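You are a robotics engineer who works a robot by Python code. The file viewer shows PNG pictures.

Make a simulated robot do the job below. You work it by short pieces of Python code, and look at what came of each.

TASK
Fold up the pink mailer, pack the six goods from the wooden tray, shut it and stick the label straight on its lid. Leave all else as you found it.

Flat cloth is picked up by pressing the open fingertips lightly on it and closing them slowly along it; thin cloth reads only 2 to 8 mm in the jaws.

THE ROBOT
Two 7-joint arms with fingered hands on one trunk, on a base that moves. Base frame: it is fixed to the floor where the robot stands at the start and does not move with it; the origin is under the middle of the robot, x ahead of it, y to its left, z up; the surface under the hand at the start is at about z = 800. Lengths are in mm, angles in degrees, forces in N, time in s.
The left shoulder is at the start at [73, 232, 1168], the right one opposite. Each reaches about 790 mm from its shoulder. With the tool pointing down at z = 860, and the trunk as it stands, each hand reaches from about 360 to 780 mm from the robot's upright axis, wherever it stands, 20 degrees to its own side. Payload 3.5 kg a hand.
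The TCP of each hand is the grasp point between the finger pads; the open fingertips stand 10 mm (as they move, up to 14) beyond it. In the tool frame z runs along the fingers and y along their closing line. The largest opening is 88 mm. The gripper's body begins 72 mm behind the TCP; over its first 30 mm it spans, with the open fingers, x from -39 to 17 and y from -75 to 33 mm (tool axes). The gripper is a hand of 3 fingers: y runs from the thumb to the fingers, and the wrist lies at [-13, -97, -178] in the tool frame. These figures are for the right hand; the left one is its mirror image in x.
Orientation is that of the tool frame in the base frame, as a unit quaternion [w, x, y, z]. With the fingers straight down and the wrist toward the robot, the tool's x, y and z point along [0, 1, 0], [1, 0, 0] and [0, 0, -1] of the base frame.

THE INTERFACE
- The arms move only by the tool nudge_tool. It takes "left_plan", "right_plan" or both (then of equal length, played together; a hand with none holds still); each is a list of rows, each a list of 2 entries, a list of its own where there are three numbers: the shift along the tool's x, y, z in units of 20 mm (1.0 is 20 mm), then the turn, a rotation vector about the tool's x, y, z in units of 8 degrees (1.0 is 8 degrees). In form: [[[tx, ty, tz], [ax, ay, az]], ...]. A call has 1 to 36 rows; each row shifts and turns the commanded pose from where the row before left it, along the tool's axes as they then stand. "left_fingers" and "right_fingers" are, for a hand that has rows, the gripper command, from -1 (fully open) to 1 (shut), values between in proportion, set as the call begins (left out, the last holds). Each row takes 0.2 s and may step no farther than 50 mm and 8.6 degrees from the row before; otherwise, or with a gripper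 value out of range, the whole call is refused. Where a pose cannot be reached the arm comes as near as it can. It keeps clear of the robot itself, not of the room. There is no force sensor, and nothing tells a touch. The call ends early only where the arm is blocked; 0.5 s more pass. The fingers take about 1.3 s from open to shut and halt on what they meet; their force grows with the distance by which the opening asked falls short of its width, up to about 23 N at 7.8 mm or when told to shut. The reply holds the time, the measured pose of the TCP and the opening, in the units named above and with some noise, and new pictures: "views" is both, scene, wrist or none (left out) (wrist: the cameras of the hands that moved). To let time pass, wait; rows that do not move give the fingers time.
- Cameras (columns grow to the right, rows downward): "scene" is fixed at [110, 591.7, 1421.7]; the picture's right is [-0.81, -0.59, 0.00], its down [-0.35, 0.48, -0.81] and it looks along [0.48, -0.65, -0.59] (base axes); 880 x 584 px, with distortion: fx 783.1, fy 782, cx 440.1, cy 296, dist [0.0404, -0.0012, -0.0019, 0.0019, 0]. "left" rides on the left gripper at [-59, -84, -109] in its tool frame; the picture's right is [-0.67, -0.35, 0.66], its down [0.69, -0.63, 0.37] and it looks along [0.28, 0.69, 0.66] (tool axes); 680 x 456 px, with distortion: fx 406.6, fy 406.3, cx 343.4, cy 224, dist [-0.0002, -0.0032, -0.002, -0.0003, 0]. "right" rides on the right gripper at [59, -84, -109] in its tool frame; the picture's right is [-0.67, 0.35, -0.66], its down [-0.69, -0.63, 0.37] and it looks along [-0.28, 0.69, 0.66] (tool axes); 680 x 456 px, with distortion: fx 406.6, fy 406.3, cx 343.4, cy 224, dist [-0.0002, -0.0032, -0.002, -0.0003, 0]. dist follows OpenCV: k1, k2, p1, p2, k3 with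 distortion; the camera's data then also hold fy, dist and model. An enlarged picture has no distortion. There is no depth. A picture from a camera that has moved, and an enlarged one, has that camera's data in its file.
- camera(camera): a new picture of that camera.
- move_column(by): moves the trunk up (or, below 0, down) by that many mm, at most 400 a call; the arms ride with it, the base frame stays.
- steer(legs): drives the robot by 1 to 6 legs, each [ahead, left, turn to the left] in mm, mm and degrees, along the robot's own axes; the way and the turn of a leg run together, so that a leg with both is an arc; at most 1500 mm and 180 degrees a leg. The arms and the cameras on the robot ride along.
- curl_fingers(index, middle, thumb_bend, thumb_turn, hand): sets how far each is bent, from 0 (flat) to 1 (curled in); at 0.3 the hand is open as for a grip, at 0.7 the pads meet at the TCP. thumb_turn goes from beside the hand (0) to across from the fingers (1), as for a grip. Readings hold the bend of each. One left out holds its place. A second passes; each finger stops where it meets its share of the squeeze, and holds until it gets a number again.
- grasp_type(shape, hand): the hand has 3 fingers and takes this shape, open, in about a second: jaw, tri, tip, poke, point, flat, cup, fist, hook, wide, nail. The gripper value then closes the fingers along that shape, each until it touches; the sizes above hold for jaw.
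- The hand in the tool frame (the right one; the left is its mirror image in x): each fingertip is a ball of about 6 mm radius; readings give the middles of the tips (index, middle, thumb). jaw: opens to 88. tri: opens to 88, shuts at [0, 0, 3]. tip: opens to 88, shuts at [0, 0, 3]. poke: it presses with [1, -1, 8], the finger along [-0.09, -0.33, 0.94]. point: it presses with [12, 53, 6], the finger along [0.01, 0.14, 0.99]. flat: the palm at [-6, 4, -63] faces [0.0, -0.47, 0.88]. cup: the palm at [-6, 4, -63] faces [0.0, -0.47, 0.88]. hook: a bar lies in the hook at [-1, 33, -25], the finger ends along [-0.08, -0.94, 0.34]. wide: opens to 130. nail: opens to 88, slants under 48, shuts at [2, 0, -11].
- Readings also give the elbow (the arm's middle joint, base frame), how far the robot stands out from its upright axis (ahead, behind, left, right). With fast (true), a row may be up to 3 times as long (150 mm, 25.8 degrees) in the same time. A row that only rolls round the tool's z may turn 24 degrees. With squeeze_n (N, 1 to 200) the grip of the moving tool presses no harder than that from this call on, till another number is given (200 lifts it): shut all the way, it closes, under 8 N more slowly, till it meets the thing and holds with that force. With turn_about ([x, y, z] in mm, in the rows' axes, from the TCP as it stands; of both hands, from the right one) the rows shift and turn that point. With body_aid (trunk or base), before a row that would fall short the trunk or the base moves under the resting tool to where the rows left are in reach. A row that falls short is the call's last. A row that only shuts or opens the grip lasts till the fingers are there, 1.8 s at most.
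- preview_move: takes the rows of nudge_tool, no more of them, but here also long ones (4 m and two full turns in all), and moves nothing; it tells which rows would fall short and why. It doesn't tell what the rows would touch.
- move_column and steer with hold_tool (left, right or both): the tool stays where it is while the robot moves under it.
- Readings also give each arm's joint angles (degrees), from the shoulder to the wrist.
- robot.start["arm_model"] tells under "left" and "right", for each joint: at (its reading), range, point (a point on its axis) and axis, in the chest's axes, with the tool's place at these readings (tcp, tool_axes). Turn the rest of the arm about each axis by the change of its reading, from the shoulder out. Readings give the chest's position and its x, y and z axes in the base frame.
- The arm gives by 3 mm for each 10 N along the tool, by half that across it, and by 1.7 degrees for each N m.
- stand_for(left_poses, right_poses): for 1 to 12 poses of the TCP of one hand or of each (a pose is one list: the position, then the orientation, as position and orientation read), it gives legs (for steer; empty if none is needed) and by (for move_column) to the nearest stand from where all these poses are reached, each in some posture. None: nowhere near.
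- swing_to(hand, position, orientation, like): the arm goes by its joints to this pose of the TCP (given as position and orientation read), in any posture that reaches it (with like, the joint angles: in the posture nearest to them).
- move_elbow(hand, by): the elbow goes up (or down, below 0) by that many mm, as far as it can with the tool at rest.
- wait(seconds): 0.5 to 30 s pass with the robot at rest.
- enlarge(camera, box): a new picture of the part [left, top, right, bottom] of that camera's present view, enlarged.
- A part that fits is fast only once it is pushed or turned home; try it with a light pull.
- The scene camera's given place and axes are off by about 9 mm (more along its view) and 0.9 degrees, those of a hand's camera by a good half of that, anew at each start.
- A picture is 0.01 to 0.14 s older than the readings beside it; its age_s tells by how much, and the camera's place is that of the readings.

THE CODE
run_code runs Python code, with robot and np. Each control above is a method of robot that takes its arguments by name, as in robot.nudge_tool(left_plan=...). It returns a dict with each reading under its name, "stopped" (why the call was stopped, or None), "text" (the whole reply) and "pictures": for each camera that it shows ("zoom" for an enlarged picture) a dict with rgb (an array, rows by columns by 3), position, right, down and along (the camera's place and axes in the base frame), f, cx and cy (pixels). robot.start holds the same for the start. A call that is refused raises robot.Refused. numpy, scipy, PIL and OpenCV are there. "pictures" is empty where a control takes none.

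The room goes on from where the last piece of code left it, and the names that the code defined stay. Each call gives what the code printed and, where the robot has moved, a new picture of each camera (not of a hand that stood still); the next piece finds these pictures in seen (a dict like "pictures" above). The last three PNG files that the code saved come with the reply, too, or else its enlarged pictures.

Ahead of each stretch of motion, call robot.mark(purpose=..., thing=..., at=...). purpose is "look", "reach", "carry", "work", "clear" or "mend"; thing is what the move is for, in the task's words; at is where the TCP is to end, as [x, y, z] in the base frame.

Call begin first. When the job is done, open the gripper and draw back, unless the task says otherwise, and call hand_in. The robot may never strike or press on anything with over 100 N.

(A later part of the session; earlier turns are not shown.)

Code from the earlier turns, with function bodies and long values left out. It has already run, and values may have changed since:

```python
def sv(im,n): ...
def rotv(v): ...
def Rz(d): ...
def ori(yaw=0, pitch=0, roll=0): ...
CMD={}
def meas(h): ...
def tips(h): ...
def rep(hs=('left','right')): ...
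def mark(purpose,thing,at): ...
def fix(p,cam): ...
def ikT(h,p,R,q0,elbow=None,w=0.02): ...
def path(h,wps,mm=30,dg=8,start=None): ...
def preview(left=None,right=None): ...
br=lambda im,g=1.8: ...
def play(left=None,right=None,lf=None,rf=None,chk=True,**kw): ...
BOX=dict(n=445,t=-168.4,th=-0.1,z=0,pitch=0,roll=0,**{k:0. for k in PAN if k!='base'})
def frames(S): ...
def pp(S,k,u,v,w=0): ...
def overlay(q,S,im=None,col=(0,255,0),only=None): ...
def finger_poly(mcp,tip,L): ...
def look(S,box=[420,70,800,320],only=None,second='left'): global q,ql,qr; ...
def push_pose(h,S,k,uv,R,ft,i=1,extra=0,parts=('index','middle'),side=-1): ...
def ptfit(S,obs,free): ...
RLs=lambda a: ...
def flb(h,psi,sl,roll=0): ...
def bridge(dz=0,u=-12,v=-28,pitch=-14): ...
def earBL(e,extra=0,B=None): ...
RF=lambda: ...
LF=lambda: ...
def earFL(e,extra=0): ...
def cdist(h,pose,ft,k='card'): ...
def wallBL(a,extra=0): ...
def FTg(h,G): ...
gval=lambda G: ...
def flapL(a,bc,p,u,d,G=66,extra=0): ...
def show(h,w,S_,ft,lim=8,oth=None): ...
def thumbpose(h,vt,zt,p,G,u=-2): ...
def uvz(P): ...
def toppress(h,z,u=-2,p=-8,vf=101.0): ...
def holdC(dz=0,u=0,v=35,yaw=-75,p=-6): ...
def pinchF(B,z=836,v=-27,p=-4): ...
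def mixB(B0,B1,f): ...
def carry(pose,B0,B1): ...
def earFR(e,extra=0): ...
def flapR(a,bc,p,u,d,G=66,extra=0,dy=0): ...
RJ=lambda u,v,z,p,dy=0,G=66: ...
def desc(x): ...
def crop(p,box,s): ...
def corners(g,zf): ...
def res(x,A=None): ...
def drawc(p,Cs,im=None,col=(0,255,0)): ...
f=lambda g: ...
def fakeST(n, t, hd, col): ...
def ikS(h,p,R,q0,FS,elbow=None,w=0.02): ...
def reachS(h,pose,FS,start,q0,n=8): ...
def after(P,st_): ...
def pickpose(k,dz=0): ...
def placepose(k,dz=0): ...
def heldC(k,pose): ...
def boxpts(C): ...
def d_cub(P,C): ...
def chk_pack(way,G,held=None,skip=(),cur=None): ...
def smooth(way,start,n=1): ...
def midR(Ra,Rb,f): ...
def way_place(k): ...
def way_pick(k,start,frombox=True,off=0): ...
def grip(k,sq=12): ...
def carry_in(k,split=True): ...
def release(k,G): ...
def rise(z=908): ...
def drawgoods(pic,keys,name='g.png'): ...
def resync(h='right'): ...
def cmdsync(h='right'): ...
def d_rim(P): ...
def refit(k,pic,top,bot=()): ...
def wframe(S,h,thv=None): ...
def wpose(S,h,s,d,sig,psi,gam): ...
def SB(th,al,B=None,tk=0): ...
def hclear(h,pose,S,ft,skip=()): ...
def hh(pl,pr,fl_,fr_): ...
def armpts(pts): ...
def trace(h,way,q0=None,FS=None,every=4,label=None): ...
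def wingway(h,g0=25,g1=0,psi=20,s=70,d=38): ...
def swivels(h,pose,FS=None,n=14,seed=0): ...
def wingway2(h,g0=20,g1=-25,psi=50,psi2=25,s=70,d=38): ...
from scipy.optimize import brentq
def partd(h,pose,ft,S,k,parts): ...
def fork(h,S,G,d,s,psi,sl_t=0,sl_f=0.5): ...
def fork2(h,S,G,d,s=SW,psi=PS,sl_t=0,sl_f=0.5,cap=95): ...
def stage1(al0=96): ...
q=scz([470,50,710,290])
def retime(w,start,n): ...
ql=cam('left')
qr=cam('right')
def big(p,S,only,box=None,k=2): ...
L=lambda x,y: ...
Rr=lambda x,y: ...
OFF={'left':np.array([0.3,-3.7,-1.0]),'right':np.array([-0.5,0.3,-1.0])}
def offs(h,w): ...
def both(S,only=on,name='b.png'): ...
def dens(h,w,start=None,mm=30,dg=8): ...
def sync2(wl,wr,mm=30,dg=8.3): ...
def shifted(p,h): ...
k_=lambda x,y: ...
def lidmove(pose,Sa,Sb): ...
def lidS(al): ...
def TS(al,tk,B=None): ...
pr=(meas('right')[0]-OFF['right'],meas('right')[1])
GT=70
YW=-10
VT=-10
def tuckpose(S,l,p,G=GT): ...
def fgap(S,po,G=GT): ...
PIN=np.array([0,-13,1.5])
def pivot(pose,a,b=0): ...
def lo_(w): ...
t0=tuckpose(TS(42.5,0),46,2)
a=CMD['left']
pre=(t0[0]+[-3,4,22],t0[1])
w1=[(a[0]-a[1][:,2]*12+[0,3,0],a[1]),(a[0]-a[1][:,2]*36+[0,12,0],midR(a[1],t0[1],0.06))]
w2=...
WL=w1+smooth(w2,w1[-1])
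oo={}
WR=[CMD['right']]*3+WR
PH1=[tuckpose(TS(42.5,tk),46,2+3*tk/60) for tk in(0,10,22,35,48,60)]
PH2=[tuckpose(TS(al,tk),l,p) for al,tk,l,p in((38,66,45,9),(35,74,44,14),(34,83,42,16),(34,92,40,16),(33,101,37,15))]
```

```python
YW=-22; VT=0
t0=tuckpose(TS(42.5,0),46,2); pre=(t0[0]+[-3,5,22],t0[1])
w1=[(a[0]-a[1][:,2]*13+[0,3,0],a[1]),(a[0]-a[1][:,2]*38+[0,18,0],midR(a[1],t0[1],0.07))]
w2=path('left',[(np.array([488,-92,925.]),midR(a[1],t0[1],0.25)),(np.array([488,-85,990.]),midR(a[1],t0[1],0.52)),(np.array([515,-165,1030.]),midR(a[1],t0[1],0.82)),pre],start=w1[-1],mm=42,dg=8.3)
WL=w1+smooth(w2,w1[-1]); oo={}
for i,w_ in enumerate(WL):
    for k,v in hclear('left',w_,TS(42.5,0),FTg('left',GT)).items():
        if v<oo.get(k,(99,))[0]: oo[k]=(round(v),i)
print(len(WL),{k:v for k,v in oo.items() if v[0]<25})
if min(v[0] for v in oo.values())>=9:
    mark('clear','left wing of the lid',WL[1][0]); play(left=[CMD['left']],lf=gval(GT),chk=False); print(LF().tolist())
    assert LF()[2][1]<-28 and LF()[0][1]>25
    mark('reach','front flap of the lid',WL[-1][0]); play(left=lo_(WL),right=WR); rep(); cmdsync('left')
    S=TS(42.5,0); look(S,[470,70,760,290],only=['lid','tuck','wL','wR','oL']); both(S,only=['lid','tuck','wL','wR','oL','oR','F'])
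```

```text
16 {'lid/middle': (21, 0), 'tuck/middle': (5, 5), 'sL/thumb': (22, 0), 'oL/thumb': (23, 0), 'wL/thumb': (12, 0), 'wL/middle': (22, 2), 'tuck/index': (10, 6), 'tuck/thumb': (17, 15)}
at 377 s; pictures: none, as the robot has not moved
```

```python
w2=path('left',[(np.array([484,-80,925.]),midR(a[1],t0[1],0.25)),(np.array([484,-74,990.]),midR(a[1],t0[1],0.52)),(np.array([515,-165,1030.]),midR(a[1],t0[1],0.82)),pre],start=w1[-1],mm=44,dg=8.3)
WL=w1+smooth(w2,w1[-1]); oo={}
for i,w_ in enumerate(WL):
    for k,v in hclear('left',w_,TS(42.5,0),FTg('left',GT)).items():
        if v<oo.get(k,(99,))[0]: oo[k]=(round(v),i)
print(len(WL),{k:v for k,v in oo.items() if v[0]<25})
if min(v[0] for v in oo.values())>=9:
    mark('clear','left wing of the lid',WL[1][0]); play(left=[CMD['left']],lf=gval(GT),chk=False); print(LF().tolist())
    assert LF()[2][1]<-28 and LF()[0][1]>25
    mark('reach','front flap of the lid',WL[-1][0]); play(left=lo_(WL),right=WR); rep(); cmdsync('left')
    S=TS(42.5,0); look(S,[470,70,760,290],only=['lid','tuck','wL','wR','oL']); both(S,only=['lid','tuck','wL','wR','oL','oR','F'])
```

```text
16 {'lid/middle': (21, 0), 'tuck/middle': (17, 4), 'sL/thumb': (22, 0), 'oL/thumb': (23, 0), 'wL/thumb': (12, 0), 'wL/middle': (20, 2), 'tuck/index': (22, 6), 'tuck/thumb': (17, 15)}
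[[-4.4, 34.7, 3.7], [8.9, 34.3, 2.6], [0.0, -37.0, 1.3]]
left 16 rows; ik err 0.0, limit margin 0, elbow t min 34, forearm clear 46, end q [72, -23, -36, 82, 51, -132, 91] elbow [ 390.   34. 1008.]
right 8 rows; ik err 0.0, limit margin 14, elbow t min -523, forearm clear 106, end q [-22, 37, 7, 127, 115, -27, -147] elbow [  84. -461.  923.]
left T [ 539.5 -239.6 1001.8] err [-1.8  1.3  2.3] rot [ 0.  -0.   0.1] gap 58.4 bend [0.44, 0.44, 0.44, 0.99] 
   tips [[570.0, -255.6, 998.6], [574.8, -243.4, 1000.4], [506.7, -227.1, 997.6]] q [108, 3, -73, 85, 86, -98, 113] elb [ 465.   93. 1184.]
right T [ 543.8 -311.6  886.2] err [1.2 0.2 1.3] rot [ 0.1  0.3 -0. ] gap 0.0 bend [0.75, 0.75, 0.6, 1.0] 
   tips [[541.3, -321.9, 883.2], [543.5, -320.6, 894.1], [545.1, -332.4, 884.8]] q [-22, 38, 6, 127, 114, -26, -147] elb [  83. -462.  928.]
cmd offset [ 0.2 -0.1 -0.5]
at 384 s; pictures: scene, right, left, a.png, b.png
```

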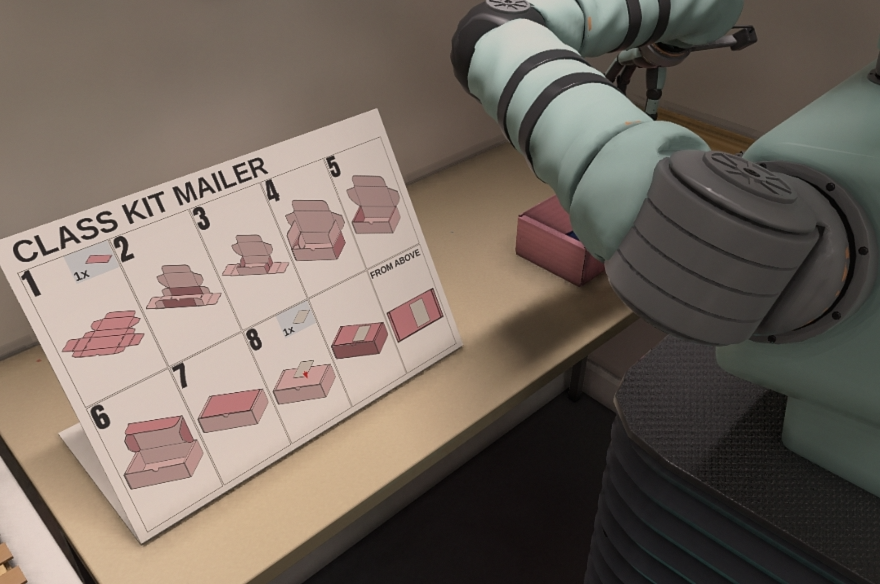

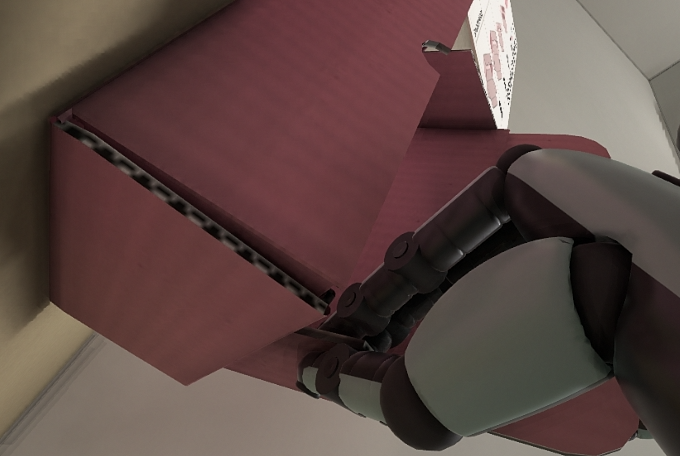

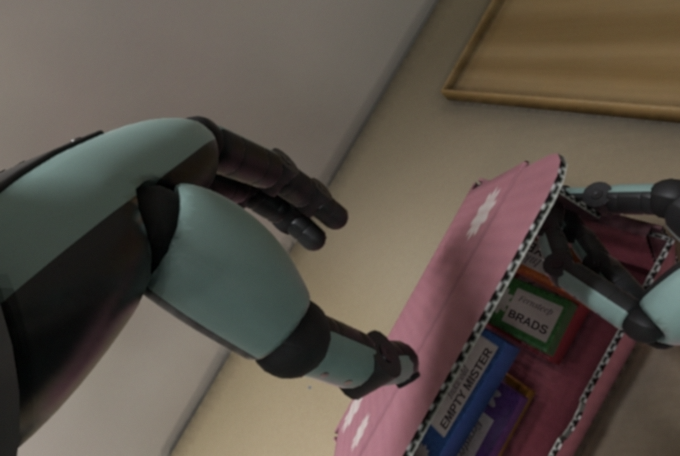

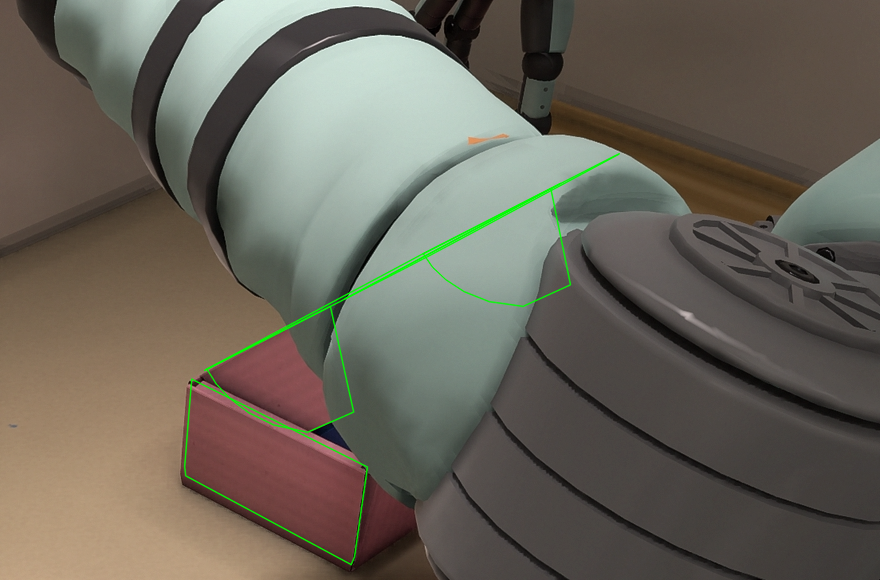

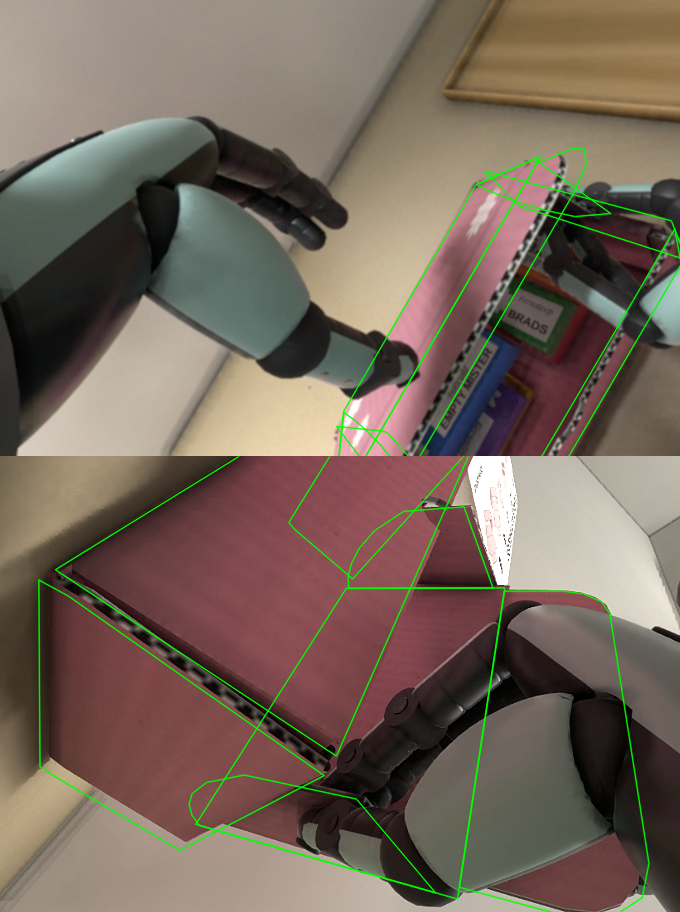

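```python
zl=fix(robot.enlarge(camera='left',box=[430,130,680,330])['pictures']['zoom'],'left')
OFF={'left':np.zeros(3),'right':np.array([-0.5,0.3,-1.0])}
l_,r_=ql,shifted(qr,'right')
obs=[(r_,'base',(-57.5,-109.7,0),(52,122)),(r_,'base',(57.5,-109.7,0),(50,302)),(r_,'oR',(58.3,-170.5,-1.2),(186,385)),(r_,'oR',(-58.3,-170.5,-1.2),(325,313)),(r_,'lid',(227.5,96.5,0),(509,131)),(r_,'F',(-117.7,-105,-1.2),(338,290)),
(l_,'lid',(227.5,-96.5,-1.2),(527,161)),(l_,'B',(118,-105,0),(476,183)),(l_,'tuck',(271,-89.7,-1.2),(558,154)),(l_,'F',(-117.7,-105,0),(672,237)),
(q,'oL',(58.3,170.5,-1.2),(188,384)),(q,'base',(57.5,109.7,0),(181,481)),(q,'base',(-57.5,109.7,0),(352,571))]
S=ptfit(TS(42.5,0),obs,['n','t','th','F','B','lid','z'])
sv(overlay(zl,S,br(zl['rgb'],1.2),only=['lid','tuck','B','F','sR']),'a.png'); both(S,only=['lid','tuck','wL','wR','oL','oR','F'])
```

```text
{'n': 559.6, 't': -226.4, 'th': 2.5, 'F': 84.0, 'B': 88.6, 'lid': 46.9, 'z': 1.6} res mm [-1.3 -0.9 -0.9 -0.3  0.2 -0.   0.4  0.2  0.5 -1.4  1.4 -1.6 -1.6 -0.4
 -0.5 -0.3  0.8 -1.2 -0.7 -0.2 -0.1 -0.8  0.  -0.1 -0.2 -0.9]
at 384 s; pictures: a.png, b.png
```

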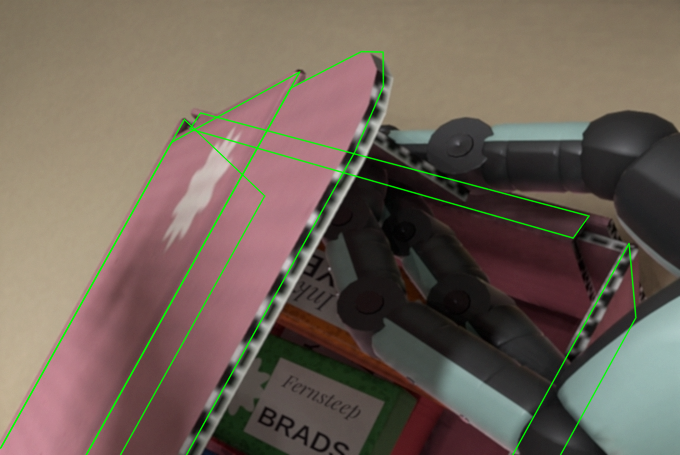

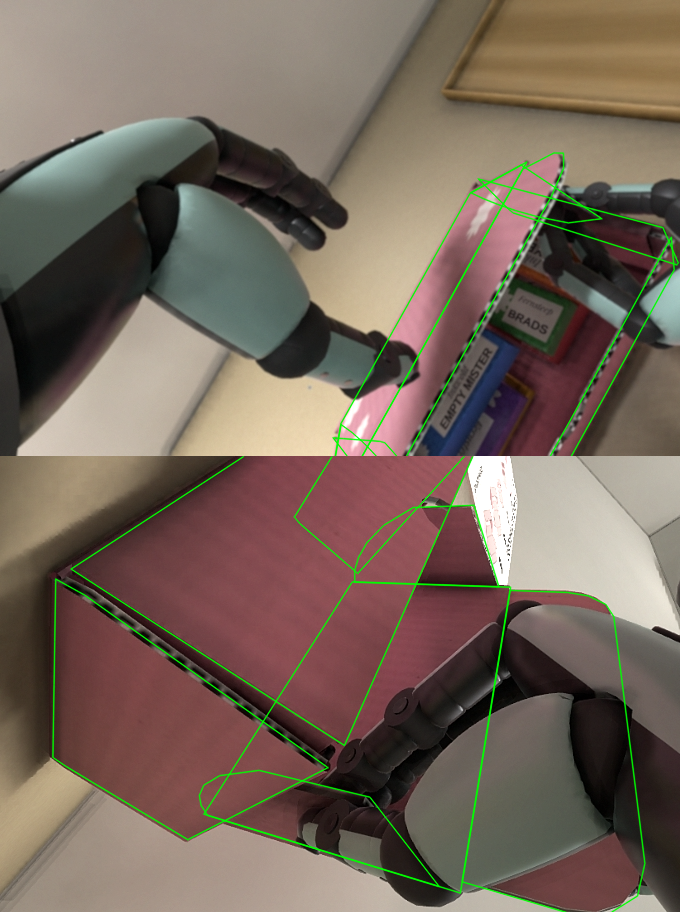

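```python
BOX.update(n=559.6,t=-226.4,th=2.5,F=85,B=88.6,z=1.4); YW=-24
PH1=[tuckpose(TS(44.5,tk),47,2+3*tk/60) for tk in(0,9,20,33,47,60)]
print([uvz(w[0]+w[1]@LF()[2]).tolist() for w in PH1], uvz(tips('left')[2]))
print([round(fgap(TS(44.5,60),PH1[-1]))], {k:round(v) for k,v in hclear('right',meas('right'),TS(44.5,60),RF()).items() if 'tuck' in k})
mark('work','front flap of the lid',PH1[-1][0])
play(left=[((CMD['left'][0]*0.3+PH1[0][0]*0.7),PH1[0][1])]+PH1); rep()
S=TS(44.5,60); look(S,[470,70,760,290],only=['lid','tuck','wL','wR','oL']); both(S,only=['lid','tuck','wL','wR','oL','oR','F'])
```

```text
[[-47.1, 0.2, 978.1], [-52.9, 0.2, 973.4], [-58.8, 0.2, 966.4], [-64.0, 0.2, 956.9], [-67.0, 0.2, 945.6], [-67.2, 0.2, 934.8]] [-52.9   1.6 997.6]
[3] {'tuck/palm': 10}
left 7 rows; ik err 0.0, limit margin 24, elbow t min 93, forearm clear 142, end q [103, 1, -80, 88, 75, -95, 118] elbow [ 466.   93. 1148.]
left T [ 523.2 -243.2  944.7] err [-1.6 -1.2  3.9] rot [0.1 0.6 0.1] gap 59.2 bend [0.44, 0.44, 0.43, 0.98] 
   tips [[553.5, -259.6, 942.9], [558.4, -247.4, 944.7], [486.6, -230.0, 939.7]] q [103, 1, -79, 89, 77, -96, 119] elb [ 466.   94. 1151.]
right T [ 544.3 -311.9  884.5] err [ 1.7 -0.1 -0.4] rot [-0.1 -0.3  0.1] gap 0.0 bend [0.75, 0.75, 0.6, 1.0] 
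   tips [[541.8, -322.2, 881.5], [543.1, -321.7, 892.5], [545.6, -332.3, 882.0]] q [-22, 37, 6, 127, 114, -26, -148] elb [  82. -458.  927.]
at 386 s; pictures: scene, left, a.png, b.png
```

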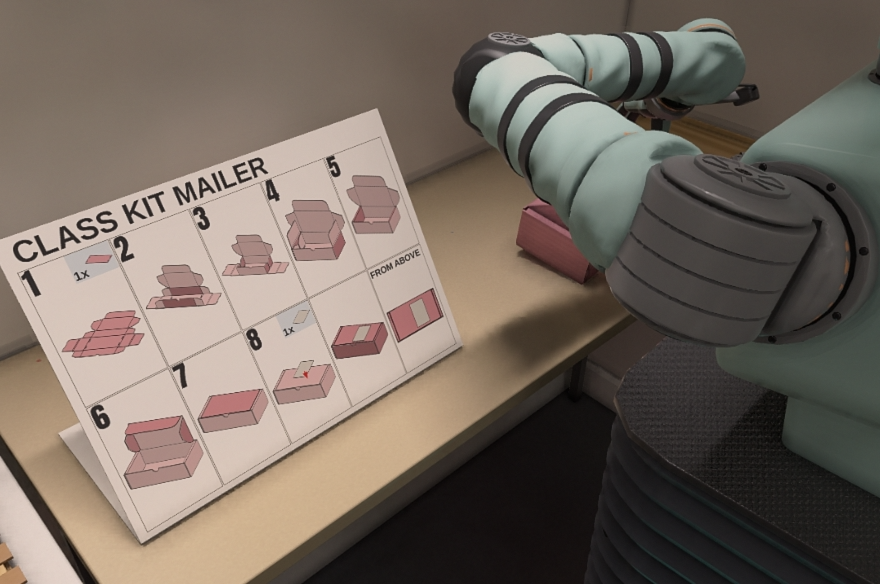

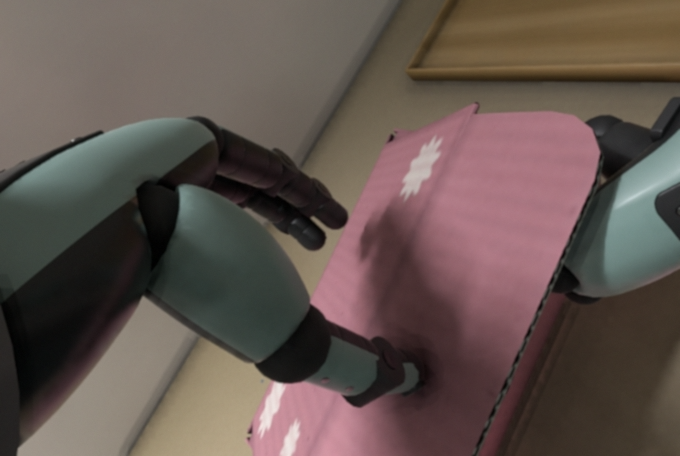

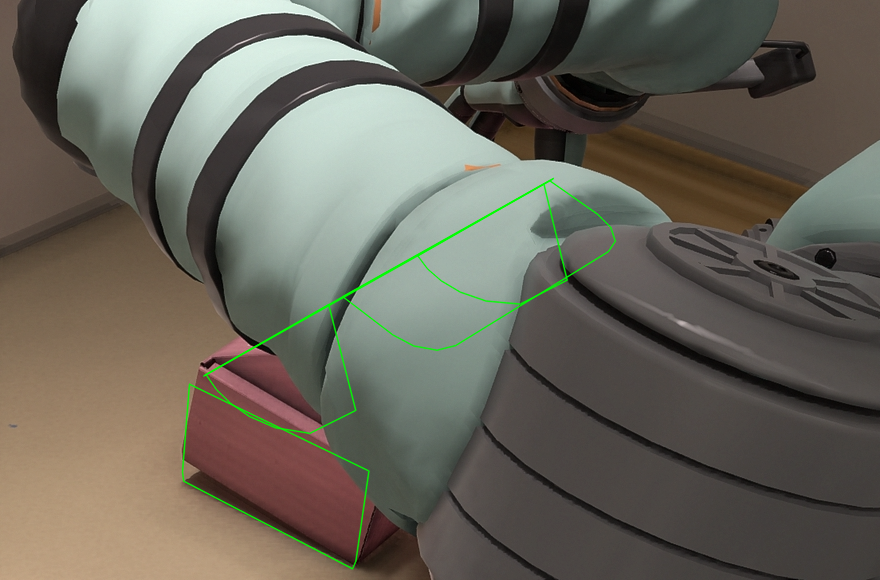

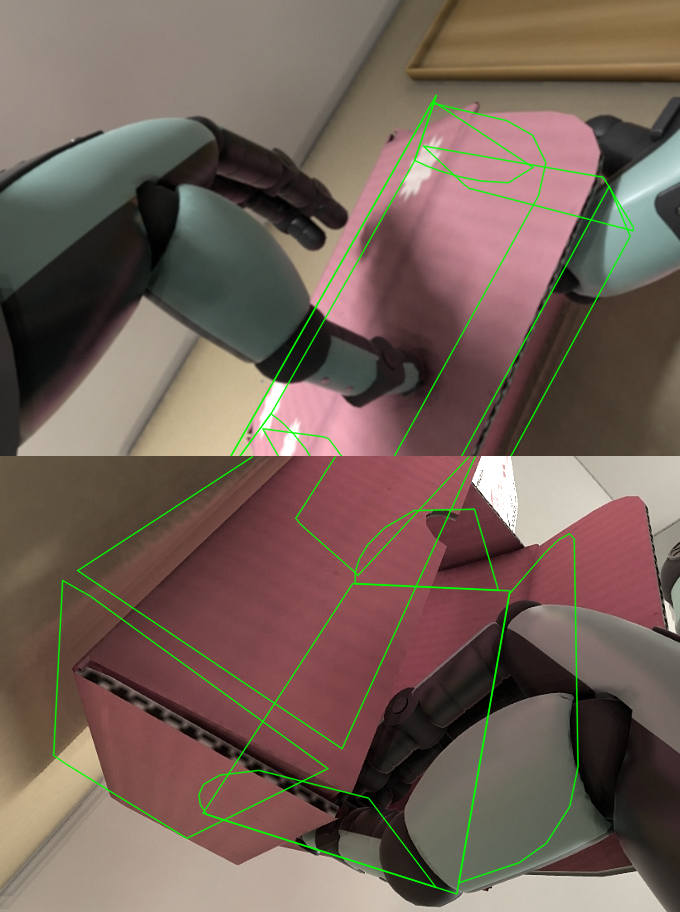

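```python
l_,r_=ql,shifted(qr,'right')
obs=[(r_,'base',(-57.5,-109.7,0),(76,213)),(r_,'base',(57.5,-109.7,0),(111,341)),(r_,'oR',(58.3,-170.5,-1.2),(238,408)),(r_,'lid',(227.5,96.5,0),(538,88)),(r_,'tuck',(279.5,81.5,0),(637,41)),
(l_,'lid',(227.5,-96.5,-1.2),(476,104)),(l_,'B',(118,-105,0),(390,137)),(l_,'B',(118,105,0),(249,436)),(l_,'tuck',(282.6,-70,0),(601,163)),
(q,'oL',(58.3,170.5,-1.2),(201,366)),(q,'base',(57.5,109.7,0),(184,461)),(q,'base',(-57.5,109.7,0),(357,567))]
S=ptfit(TS(44.5,30),obs,['n','t','th','pitch','roll','lid','tuck','z'])
for c in((-57,109),(57,109),(57,-109),(-57,-109)): print(c,pp(S,'base',*c).round(1))
for h in('left','right'):
    k='tuck' if h=='left' else 'wR'; R,t_=frames(S)[k]; print(h,(((tips(h)-t_)@R)-[227.5 if h=='left' else 118,0 if h=='left' else -96.5,0]).round(1).tolist())
both(S,only=['lid','tuck','wL','wR','oL','oR','F']); sv(overlay(q,S,br(q['rgb'],1.3),only=['lid','tuck','wL','wR','oL']),'a.png')
```

```text
{'n': 566.4, 't': -228.9, 'th': 6.7, 'pitch': 8.3, 'roll': -2.8, 'lid': 58.0, 'tuck': 19.0, 'z': 14.3} res mm [-1.3  0.4 -0.7 -0.5 -0.1 -0.9 -1.  -0.8  1.7  0.6 -0.8 -1.1  0.2 -2.1
 -0.5  0.2 -1.2  3.9  0.   0.8 -0.1 -1.4  1.5 -1.2]
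(-57, 109) [ 498.4 -127.3  801.7]
(57, 109) [ 610.4 -114.1  818.2]
(57, -109) [ 634.4 -330.5  828.7]
(-57, -109) [ 522.4 -343.8  812.2]
left [[-32.6, -35.2, -14.5], [-38.5, -23.7, -17.5], [30.1, 1.7, -6.3]]
right [[72.9, -41.7, 4.1], [76.4, -31.2, 3.8], [70.5, -40.8, -6.4]]
at 386 s; pictures: b.png, a.png
```

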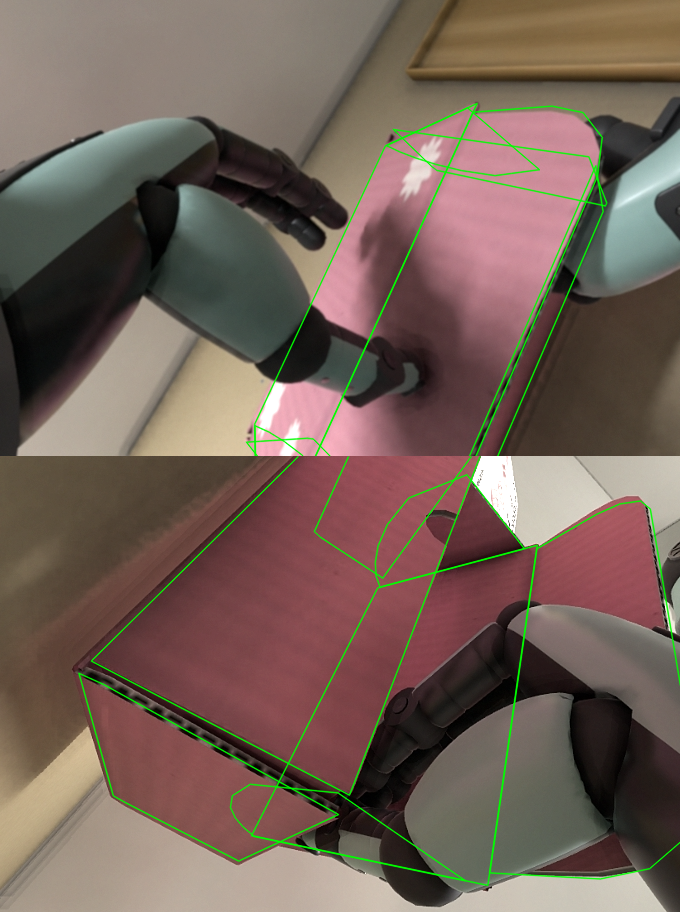

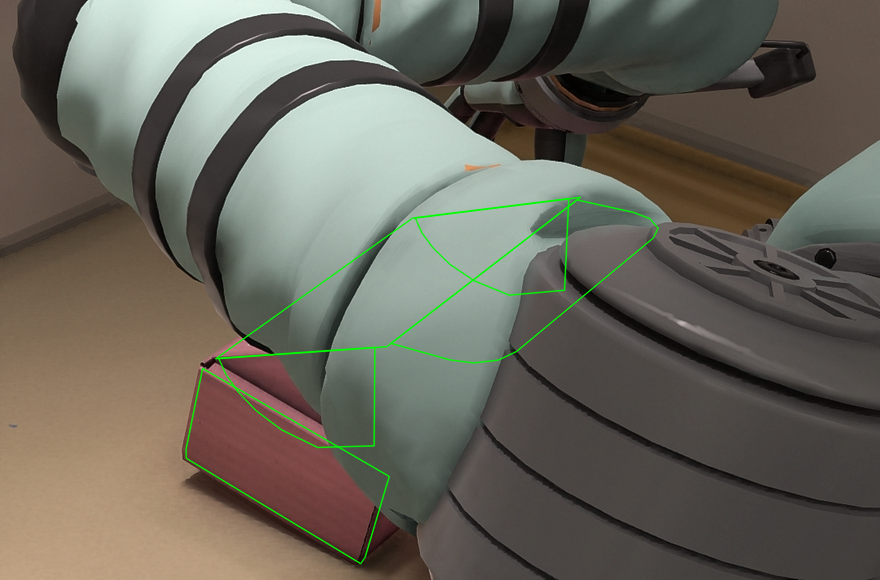

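```python
a=CMD['left']
w=[(a[0]+np.array(d),a[1]) for d in([0,0,9],[0,0,20],[-1,0,32],[-8,0,46],[-24,2,56])]
mark('mend','mailer',w[-1][0]); play(left=w); rep()
S=TS(42,19); look(S,[470,70,760,290],only=['lid','tuck','wL','wR','oL']); both(S,only=['lid','tuck','wL','wR','oL','oR','F'])
```

```text
left 5 rows; ik err 0.0, limit margin 24, elbow t min 92, forearm clear 145, end q [109, 3, -75, 93, 85, -102, 123] elbow [ 465.   92. 1187.]
left T [ 501.5 -239.9  997.1] err [0.8 0.1 0.3] rot [0.2 0.  0.2] gap 59.5 bend [0.44, 0.44, 0.43, 1.0] 
   tips [[531.9, -256.3, 995.6], [536.8, -244.2, 997.5], [469.4, -226.2, 990.8]] q [110, 3, -75, 94, 85, -103, 124] elb [ 466.   94. 1188.]
right T [ 544.2 -311.   886.2] err [1.6 0.8 1.3] rot [-0.2 -0.  -0. ] gap 0.0 bend [0.75, 0.75, 0.59, 1.0] 
   tips [[541.7, -321.3, 883.2], [543.8, -320.8, 892.8], [545.5, -331.5, 883.7]] q [-22, 38, 6, 127, 114, -26, -147] elb [  82. -461.  928.]
at 387 s; pictures: scene, left, a.png, b.png
```

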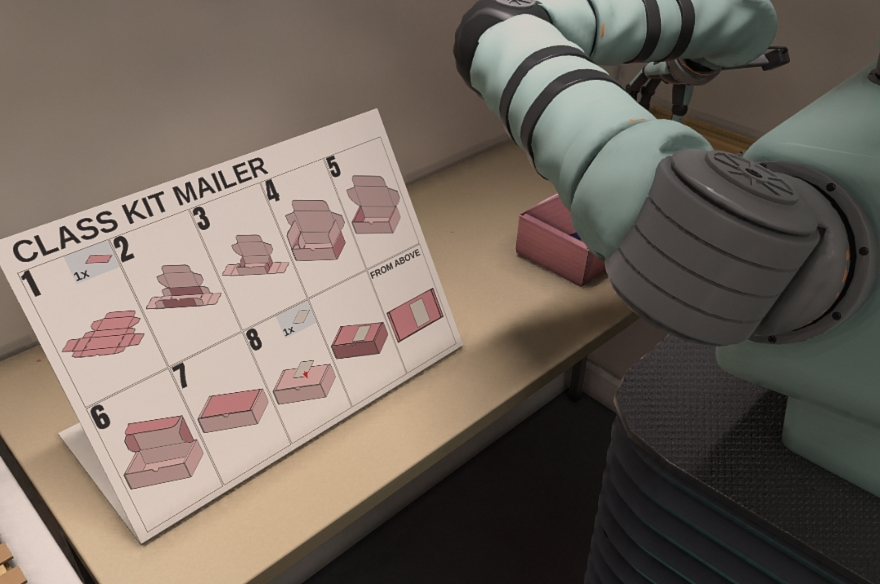

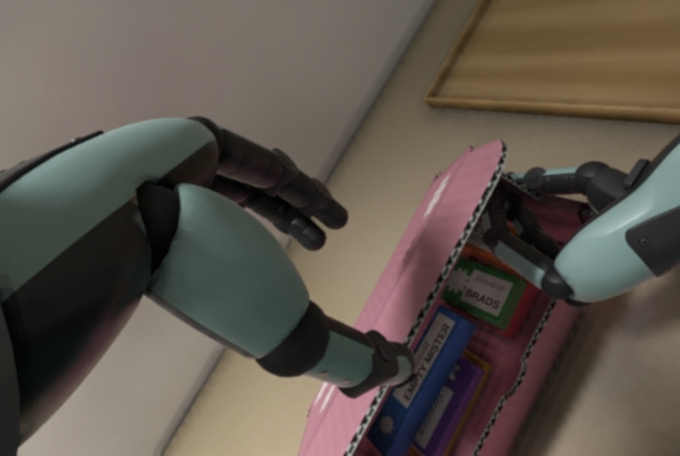

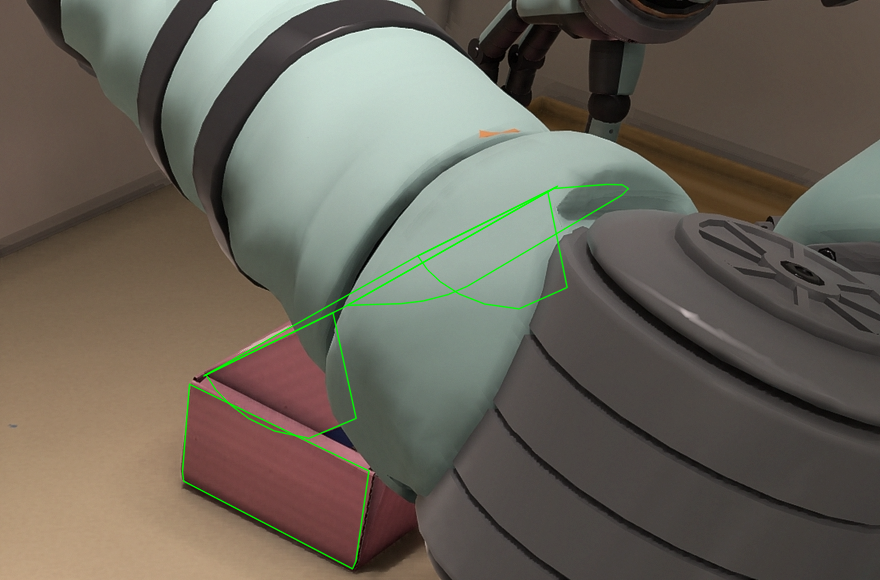

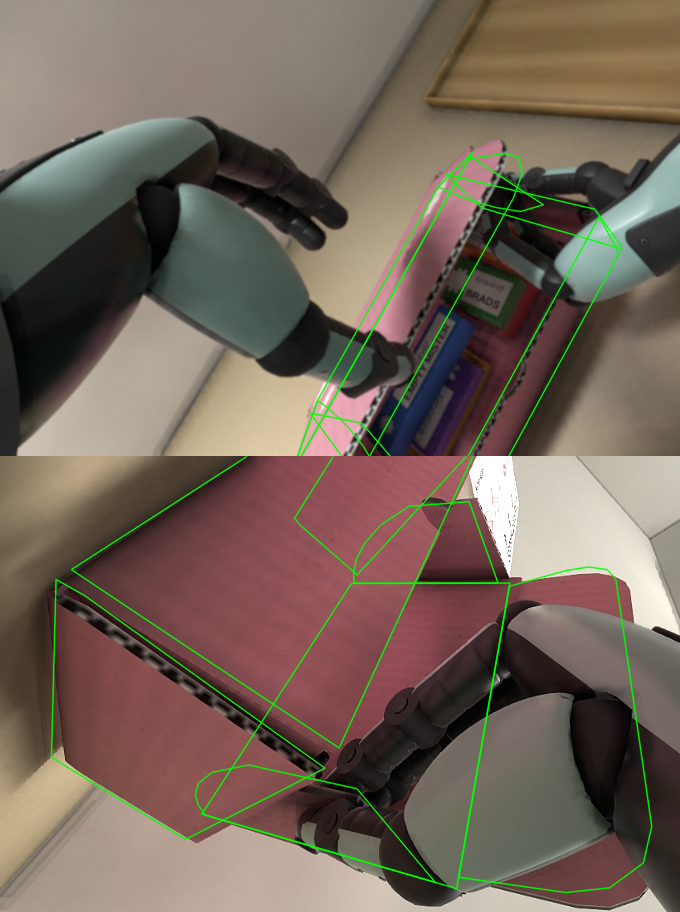

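```python
l_,r_=ql,shifted(qr,'right')
obs=[(r_,'base',(-57.5,-109.7,0),(55,141)),(r_,'base',(57.5,-109.7,0),(67,309)),(r_,'oR',(58.3,-170.5,-1.2),(197,386)),(r_,'oR',(-58.3,-170.5,-1.2),(318,318)),(r_,'lid',(227.5,96.5,0),(521,122)),(r_,'tuck',(279.5,81.5,0),(628,130)),
(l_,'lid',(227.5,-96.5,-1.2),(472,147)),(l_,'B',(118,-105,0),(437,175)),(l_,'B',(118,105,0),(308,411)),(l_,'tuck',(271,-89.7,-1.2),(499,140)),
(q,'oL',(58.3,170.5,-1.2),(190,382)),(q,'base',(57.5,109.7,0),(182,481)),(q,'base',(-57.5,109.7,0),(357,571))]
S=ptfit(TS(42,15),obs,['n','t','th','pitch','roll','lid','tuck','z'])
for c in((-57,109),(57,109),(57,-109),(-57,-109)): print(c,pp(S,'base',*c).round(1))
both(S,only=['lid','tuck','wL','wR','oL','oR','F'])
for G in(13,30,50,70):
    ft=FTg('right',G); print(G,[np.round(finger_poly(m,t,L),0)[:,1:].tolist() for m,t,L in((np.array([7,21,-67.]),ft[0],(41,22,13)),(np.array([-11,23,-70.]),ft[1],(47,25,14)))])
```

```text
{'n': 560.0, 't': -225.9, 'th': 4.0, 'pitch': 2.3, 'roll': -0.1, 'lid': 49.2, 'tuck': 3.1, 'z': 4.9} res mm [-1.5 -0.8 -1.  -1.   0.7  0.7  1.4  1.1  0.5 -0.8 -2.9 -1.1 -0.8  0.8
 -0.3  1.   0.3  2.6 -0.3 -1.1  1.8 -1.8  0.6 -2.9 -0.  -1. ]
(-57, 109) [ 495.5 -121.2  803.4]
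(57, 109) [ 609.1 -113.1  808. ]
(57, -109) [ 624.5 -330.6  808.2]
(-57, -109) [ 510.8 -338.6  803.6]
13 [[[21.0, -67.0], [25.0, -26.0], [16.0, -6.0], [6.0, 3.0]], [[23.0, -70.0], [33.0, -24.0], [19.0, -3.0], [6.0, 3.0]]]
30 [[[21.0, -67.0], [31.0, -27.0], [24.0, -7.0], [15.0, 2.0]], [[23.0, -70.0], [39.0, -26.0], [27.0, -4.0], [15.0, 3.0]]]
50 [[[21.0, -67.0], [37.0, -29.0], [32.0, -8.0], [24.0, 2.0]], [[23.0, -70.0], [45.0, -29.0], [36.0, -5.0], [25.0, 3.0]]]
70 [[[21.0, -67.0], [41.0, -31.0], [40.0, -9.0], [34.0, 2.0]], [[23.0, -70.0], [50.0, -31.0], [45.0, -7.0], [35.0, 3.0]]]
at 387 s; pictures: b.png
```

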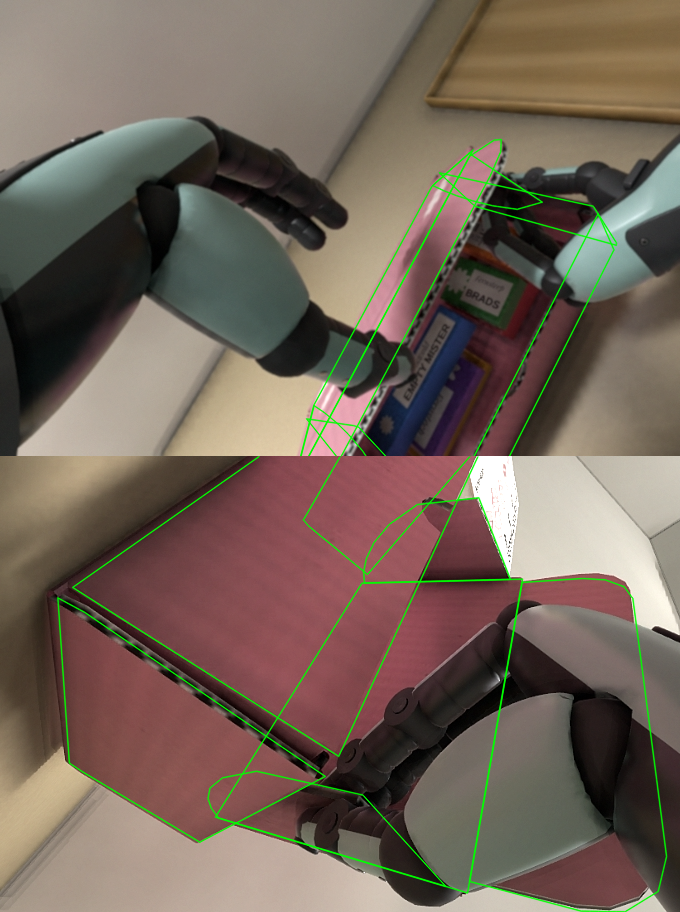

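```python
BOX.update(n=560.0,t=-225.9,th=4.0,F=85,B=88.6,z=1.4); GP=17; YW=-24; VT=8
def midpoly(G=GP):
    ft=FTg('right',G); return [p*[-1,1,1] for p in finger_poly(np.array([-11,23,-70.]),ft[1],(47,25,14))]
def paddle(S,p,c=None,l=None,v=None,extra=1.0):
    v=VT if v is None else v; R=ori(BOX['th']+YW,p); M=midpoly(); Rk,tk=frames(S)['tuck']
    if l is not None: return (pp(S,'tuck',227.5+l,v,-(1.2+7-extra))-R@M[2],R)
    ax=(M[1]-M[2])/np.linalg.norm(M[1]-M[2]); A=M[2]+ax*c; nu=np.cross(R@ax,Rk[:,1]); nu/=np.linalg.norm(nu); nu*=np.sign(nu[0])
    return (pp(S,'tuck',282.6,v,-1.2)-nu*(7.1-extra)-R@A,R)
SCH=[(36,3,-10,7,None),(35,15,-10,7,None),(34.5,30,-8,7,None),(34,45,-4,6,None),(34,60,0,5,None),(34,74,4,3,None),(34,86,12,None,51),(34,96,20,None,46),(33,103,22,None,42)]
def backpose(S,yaw,G,s,vf=VT,gapB=0.5):
    ft=FTg('right',G); Rl,tl=frames(S)['lid']; nl=-Rl[:,2]
    def po(p,zf):
        R=ori(BOX['th']+yaw,p); return push_pose('right',S,'B',(57+zf,vf),R,ft,i=0,extra=-gapB)
    def f(x):
        P=po(*x); T=P[0]+P[1]@ft[2]; loc=(T-tl)@Rl; return [loc[0]-118-s,-loc[2]-9.0]
    def g(p):
        P=po(p,47); T=P[0]+P[1]@ft[2]; return -((T-tl)@Rl)[2]-9.0
    p=brentq(g,-70,10,xtol=0.1); P=po(p,47); T=P[0]+P[1]@ft[2]; return P,p,((T-tl)@Rl)-[118,0,0]
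hold=push_pose('left',TS(40,3),'lid',(220,25),ori(BOX['th']+YW,-10),FTg('left',GP),i=2,parts=('thumb','index','middle'),extra=-1.5)
for yaw,G in((20,70),(30,76),(45,84),(55,95),(60,100),(70,100)):
    P,p,loc=backpose(TS(35,3),yaw,G,50); q_,e,pts=ikT('right',*P,[22,77,-10,110,100,-60,0])
    print(yaw,G,'pitch %.0f'%p,'thumb s,v',loc[:2].round(0),'e %.0f'%e,q_.round(0),'wrist',pts[5].round(0),'hands hold %.0f'%hh(hold,P,FTg('left',GP),FTg('right',G)),
      'paddle',[round(hh(paddle(TS(a,t),pi,c,l),P,FTg('left',GP),FTg('right',G))) for a,t,pi,c,l in SCH[::2]],{k:round(v) for k,v in hclear('right',P,TS(35,3),FTg('right',G)).items() if v<15})
PD=[paddle(TS(a,t),pi,c,l) for a,t,pi,c,l in SCH]
for (a,t,pi,c,l),P in zip(SCH,PD): print(a,t,uvz(P[0]),{k:round(v,1) for k,v in hclear('left',P,TS(a,t),FTg('left',GP)).items() if v<25})
o=trace('left',[hold]+PD,every=3)
```

```text
20 70 pitch -46 thumb s,v [ 50. -13.] e 0 [  72.   53.  -63.   87.  123. -116.   66.] wrist [ 668. -214. 1069.] hands hold 8 paddle [94, 101, 90, 73, 62] {'lid/thumb': 1, 'B/index': 1}
30 76 pitch -43 thumb s,v [ 53. -24.] e 0 [  70.   54.  -60.   91.  119. -115.   58.] wrist [ 655. -215. 1073.] hands hold -12 paddle [73, 89, 90, 74, 64] {'lid/thumb': 1, 'B/index': 1}
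45 84 pitch -37 thumb s,v [ 50. -43.] e 0 [  65.   56.  -54.   97.  113. -112.   42.] wrist [ 637. -227. 1076.] hands hold -28 paddle [42, 60, 75, 77, 74] {'lid/thumb': 1, 'B/index': 1}
55 95 pitch -31 thumb s,v [ 49. -61.] e 0 [  59.   58.  -49.  100.  110. -108.   28.] wrist [ 625. -248. 1078.] hands hold -8 paddle [30, 48, 65, 69, 72] {'lid/thumb': 1, 'B/index': 1}
60 100 pitch -28 thumb s,v [ 45. -70.] e 0 [  57.   59.  -46.  101.  109. -105.   21.] wrist [ 622. -260. 1077.] hands hold 8 paddle [33, 49, 66, 71, 74] {'lid/thumb': 1, 'B/index': 0}
70 100 pitch -22 thumb s,v [ 29. -80.] e 0 [  53.   59.  -41.  100.  110. -100.    4.] wrist [ 624. -282. 1072.] hands hold 17 paddle [50, 64, 78, 81, 84] {'lid/thumb': 1, 'B/index': 1, 'wR/thumb': 11}
36 3 [-107.9    9.9  957.9] {'tuck/middle': np.float64(-0.8)}
35 15 [-114.9    9.9  945.3] {'tuck/middle': np.float64(-0.7)}
34.5 30 [-118.8    9.8  929. ] {'tuck/middle': np.float64(-0.7)}
34 45 [-118.1    9.4  912.1] {'tuck/middle': np.float64(-0.9)}
34 60 [-113.1    9.   897.1] {'tuck/middle': np.float64(-1.0)}
34 74 [-104.8    8.5  885.5] {'tuck/middle': np.float64(-0.6)}
34 86 [-91.4   7.6 881.3] {'lid/middle': np.float64(23.1), 'tuck/middle': np.float64(-0.9), 'F/middle': np.float64(17.7)}
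34 96 [-81.1   7.1 877.1] {'lid/middle': np.float64(17.8), 'tuck/middle': np.float64(-0.9), 'F/middle': np.float64(9.6)}
33 103 [-75.    6.9 875.1] {'lid/middle': np.float64(12.4), 'tuck/middle': np.float64(-0.9), 'F/middle': np.float64(6.8)}
l 0 [ 99   5 -74  80  90 -96 103] e 0 m 28(j2) card 131 wr [ 496. -171. 1128.] elb [ 473.  115. 1138.]
l 3 [ 106    0  -80   96   93 -101  128] e 0 m 23(j2) card 152 wr [ 378. -188. 1119.] elb [ 463.   83. 1161.]
l 6 [ 102   -2  -89   99   75 -100  137] e 0 m 21(j2) card 142 wr [ 357. -176. 1056.] elb [ 460.   80. 1136.]
l 9 [ 101   -4  -98  100   58 -106  150] e 0 m 19(j2) card 138 wr [ 342. -159. 1004.] elb [ 457.   76. 1122.]
at 387 s; pictures: none, as the robot has not moved
```

```python
Snow=dict(S)
hold=push_pose('left',Snow,'lid',(118+82,58),ori(BOX['th']+YW,-9),FTg('left',GP),i=2,parts=('thumb','index','middle'),extra=-1.0)
WH=smooth(path('left',[(hold[0]+[0,0,52],midR(CMD['left'][1],hold[1],0.8)),(hold[0]+[0,0,18],hold[1]),(hold[0]+[0,0,5],hold[1]),hold],mm=36),CMD['left'])
def wayclear(h,w,S,ft,lim=20,skip=()):
    oo={}
    for i,w_ in enumerate(w):
        for k,v in hclear(h,w_,S,ft,skip).items():
            if v<oo.get(k,(99,))[0]: oo[k]=(round(v),i)
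    return {k:v for k,v in oo.items() if v[0]<lim}
print(len(WH),wayclear('left',WH,Snow,FTg('left',GP)),wayclear('left',WH[:3],Snow,FTg('left',70)))
GB=79; YB=35
BK,p,loc=backpose(TS(35,3),YB,GB,50); print(p,loc)
a=CMD['right']; preB=(BK[0]+[10,-2,32],BK[1])
w1=[(a[0]-a[1][:,2]*13+[0,-3,1],a[1]),(a[0]-a[1][:,2]*36+[0,-24,8],midR(a[1],BK[1],0.06))]
w2=path('right',[(np.array([512,-392,925.]),midR(a[1],BK[1],0.25)),(np.array([570,-385,945.]),midR(a[1],BK[1],0.55)),(np.array([622,-310,935.]),midR(a[1],BK[1],0.85)),preB],start=w1[-1],mm=40,dg=8.3)
WB=w1+smooth(w2,w1[-1]); WB2=[(BK[0]+np.array(d),BK[1]) for d in([6,0,18],[4,0,8],[1.5,0,2],[0,0,0])]
print(len(WB),wayclear('right',WB,TS(40,3),FTg('right',GB)),wayclear('right',WB2,TS(40,3),FTg('right',GB)),'hands',min(hh(hold,x,FTg('left',GP),FTg('right',GB)) for x in WB+WB2))
o=trace('right',WB+WB2,every=3); ol=trace('left',WH,every=0)
A,r=armpts(ol[-1][2]); print('arms',min((np.linalg.norm(A[:,None]-armpts(x[2])[0],axis=-1)-r[:,None]-r).min() for x in o))
preview(left=WH+[WH[-1]]*len(WB),right=[a]*len(WH)+WB+WB2)
```

```text
6 {'tuck/thumb': (18, 5), 'lid/thumb': (1, 5)} {'tuck/thumb': (9, 0)}
-40.975160395810846 [ 52.82154631 -29.90187232  -9.00018514]
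18 {'lid/middle': (14, 5), 'tuck/middle': (3, 4), 'F/index': (17, 0), 'B/index': (18, 17), 'sR/thumb': (18, 0), 'oR/thumb': (18, 0), 'wR/index': (14, 6), 'wR/middle': (14, 2), 'lid/index': (12, 6), 'tuck/index': (10, 6)} {'lid/index': (7, 0), 'B/index': (1, 3), 'lid/thumb': (-3, 3)} hands -16.064117033123846
r 0 [ -25   36    8  128  117  -28 -149] e 0 m 16(j4) card 504 wr [ 353. -409.  919.] elb [  69. -456.  928.]
r 3 [-31  42  22 139  78 -36 -84] e 0 m 5(j4) card 546 wr [ 335. -429. 1000.] elb [  55. -485.  967.]
r 6 [-17  53  23 141  70 -66 -33] e 0 m 3(j4) card 527 wr [ 384. -411. 1066.] elb [ 135. -524.  978.]
r 9 [  7  72   6 133  81 -88   2] e 0 m 11(j4) card 482 wr [ 461. -378. 1115.] elb [ 247. -555. 1043.]
r 12 [  40   69  -22  119   99 -111   29] e 0 m 25(j4) card 406 wr [ 549. -321. 1134.] elb [ 356. -521. 1063.]
r 15 [  60   59  -40  101  114 -124   48] e 0 m 40(j6) card 333 wr [ 627. -264. 1128.] elb [ 429. -465. 1074.]
r 18 [  65   51  -49   92  119 -126   58] e 0 m 38(j6) card 281 wr [ 654. -217. 1092.] elb [ 457. -424. 1064.]
r 21 [  62   50  -48   93  116 -125   57] e 0 m 39(j6) card 281 wr [ 648. -217. 1074.] elb [ 451. -425. 1052.]
arms 99.09966595371745
every row is in reach
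left fingertips at the last pose, as now bent (base frame): [[548.0, -293.0, 919.0], [556.0, -281.0, 920.0], [492.0, -253.0, 931.0]]
right fingertips at the last pose, as now bent (base frame): [[546.0, -343.0, 885.0], [552.0, -352.0, 883.0], [539.0, -349.0, 888.0]]
at 387 s; pictures: scene
```

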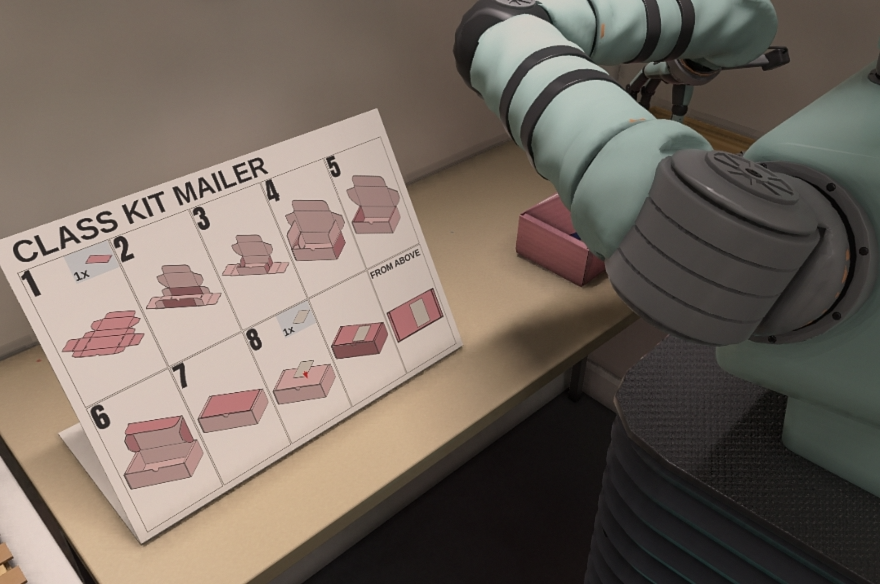

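```python
VT=0
PD=[paddle(TS(a_,t),pi,c,l) for a_,t,pi,c,l in SCH]
for vh in(58,70):
  hold=push_pose('left',Snow,'lid',(118+82,vh),ori(BOX['th']+YW,-7),FTg('left',GP),i=2,parts=('thumb','index','middle'),extra=-1.0)
  for yaw,G,vf in((50,88,0),(55,94,0),(60,100,0),(55,94,-8),(45,84,-12)):
    P,p,loc=backpose(TS(35,3),yaw,G,50,vf)
    print(vh,yaw,G,vf,'pitch %.0f'%p,loc[:2].round(0),'hold',[round(hh(hold,(P[0]+[d/3,0,d],P[1]),FTg('left',GP),FTg('right',G))) for d in(0,30)],'paddle',[round(hh(x,P,FTg('left',GP),FTg('right',G))) for x in PD[::2]])
```

```text
58 50 88 0 pitch -34 [ 49. -58.] hold [19, 31] paddle [34, 53, 69, 72, 74]
58 55 94 0 pitch -31 [ 48. -68.] hold [31, 34] paddle [30, 48, 65, 69, 72]
58 60 100 0 pitch -28 [ 45. -78.] hold [33, 36] paddle [33, 49, 66, 71, 74]
58 55 94 -8 pitch -31 [ 48. -76.] hold [37, 40] paddle [33, 50, 67, 71, 75]
58 45 84 -12 pitch -37 [ 50. -63.] hold [17, 32] paddle [41, 60, 75, 77, 79]
70 50 88 0 pitch -34 [ 49. -58.] hold [30, 42] paddle [34, 53, 69, 72, 74]
70 55 94 0 pitch -31 [ 48. -68.] hold [40, 44] paddle [30, 48, 65, 69, 72]
70 60 100 0 pitch -28 [ 45. -78.] hold [42, 45] paddle [33, 49, 66, 71, 74]
70 55 94 -8 pitch -31 [ 48. -76.] hold [46, 50] paddle [33, 50, 67, 71, 75]
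70 45 84 -12 pitch -37 [ 50. -63.] hold [28, 41] paddle [41, 60, 75, 77, 79]
at 387 s; pictures: none, as the robot has not moved
```

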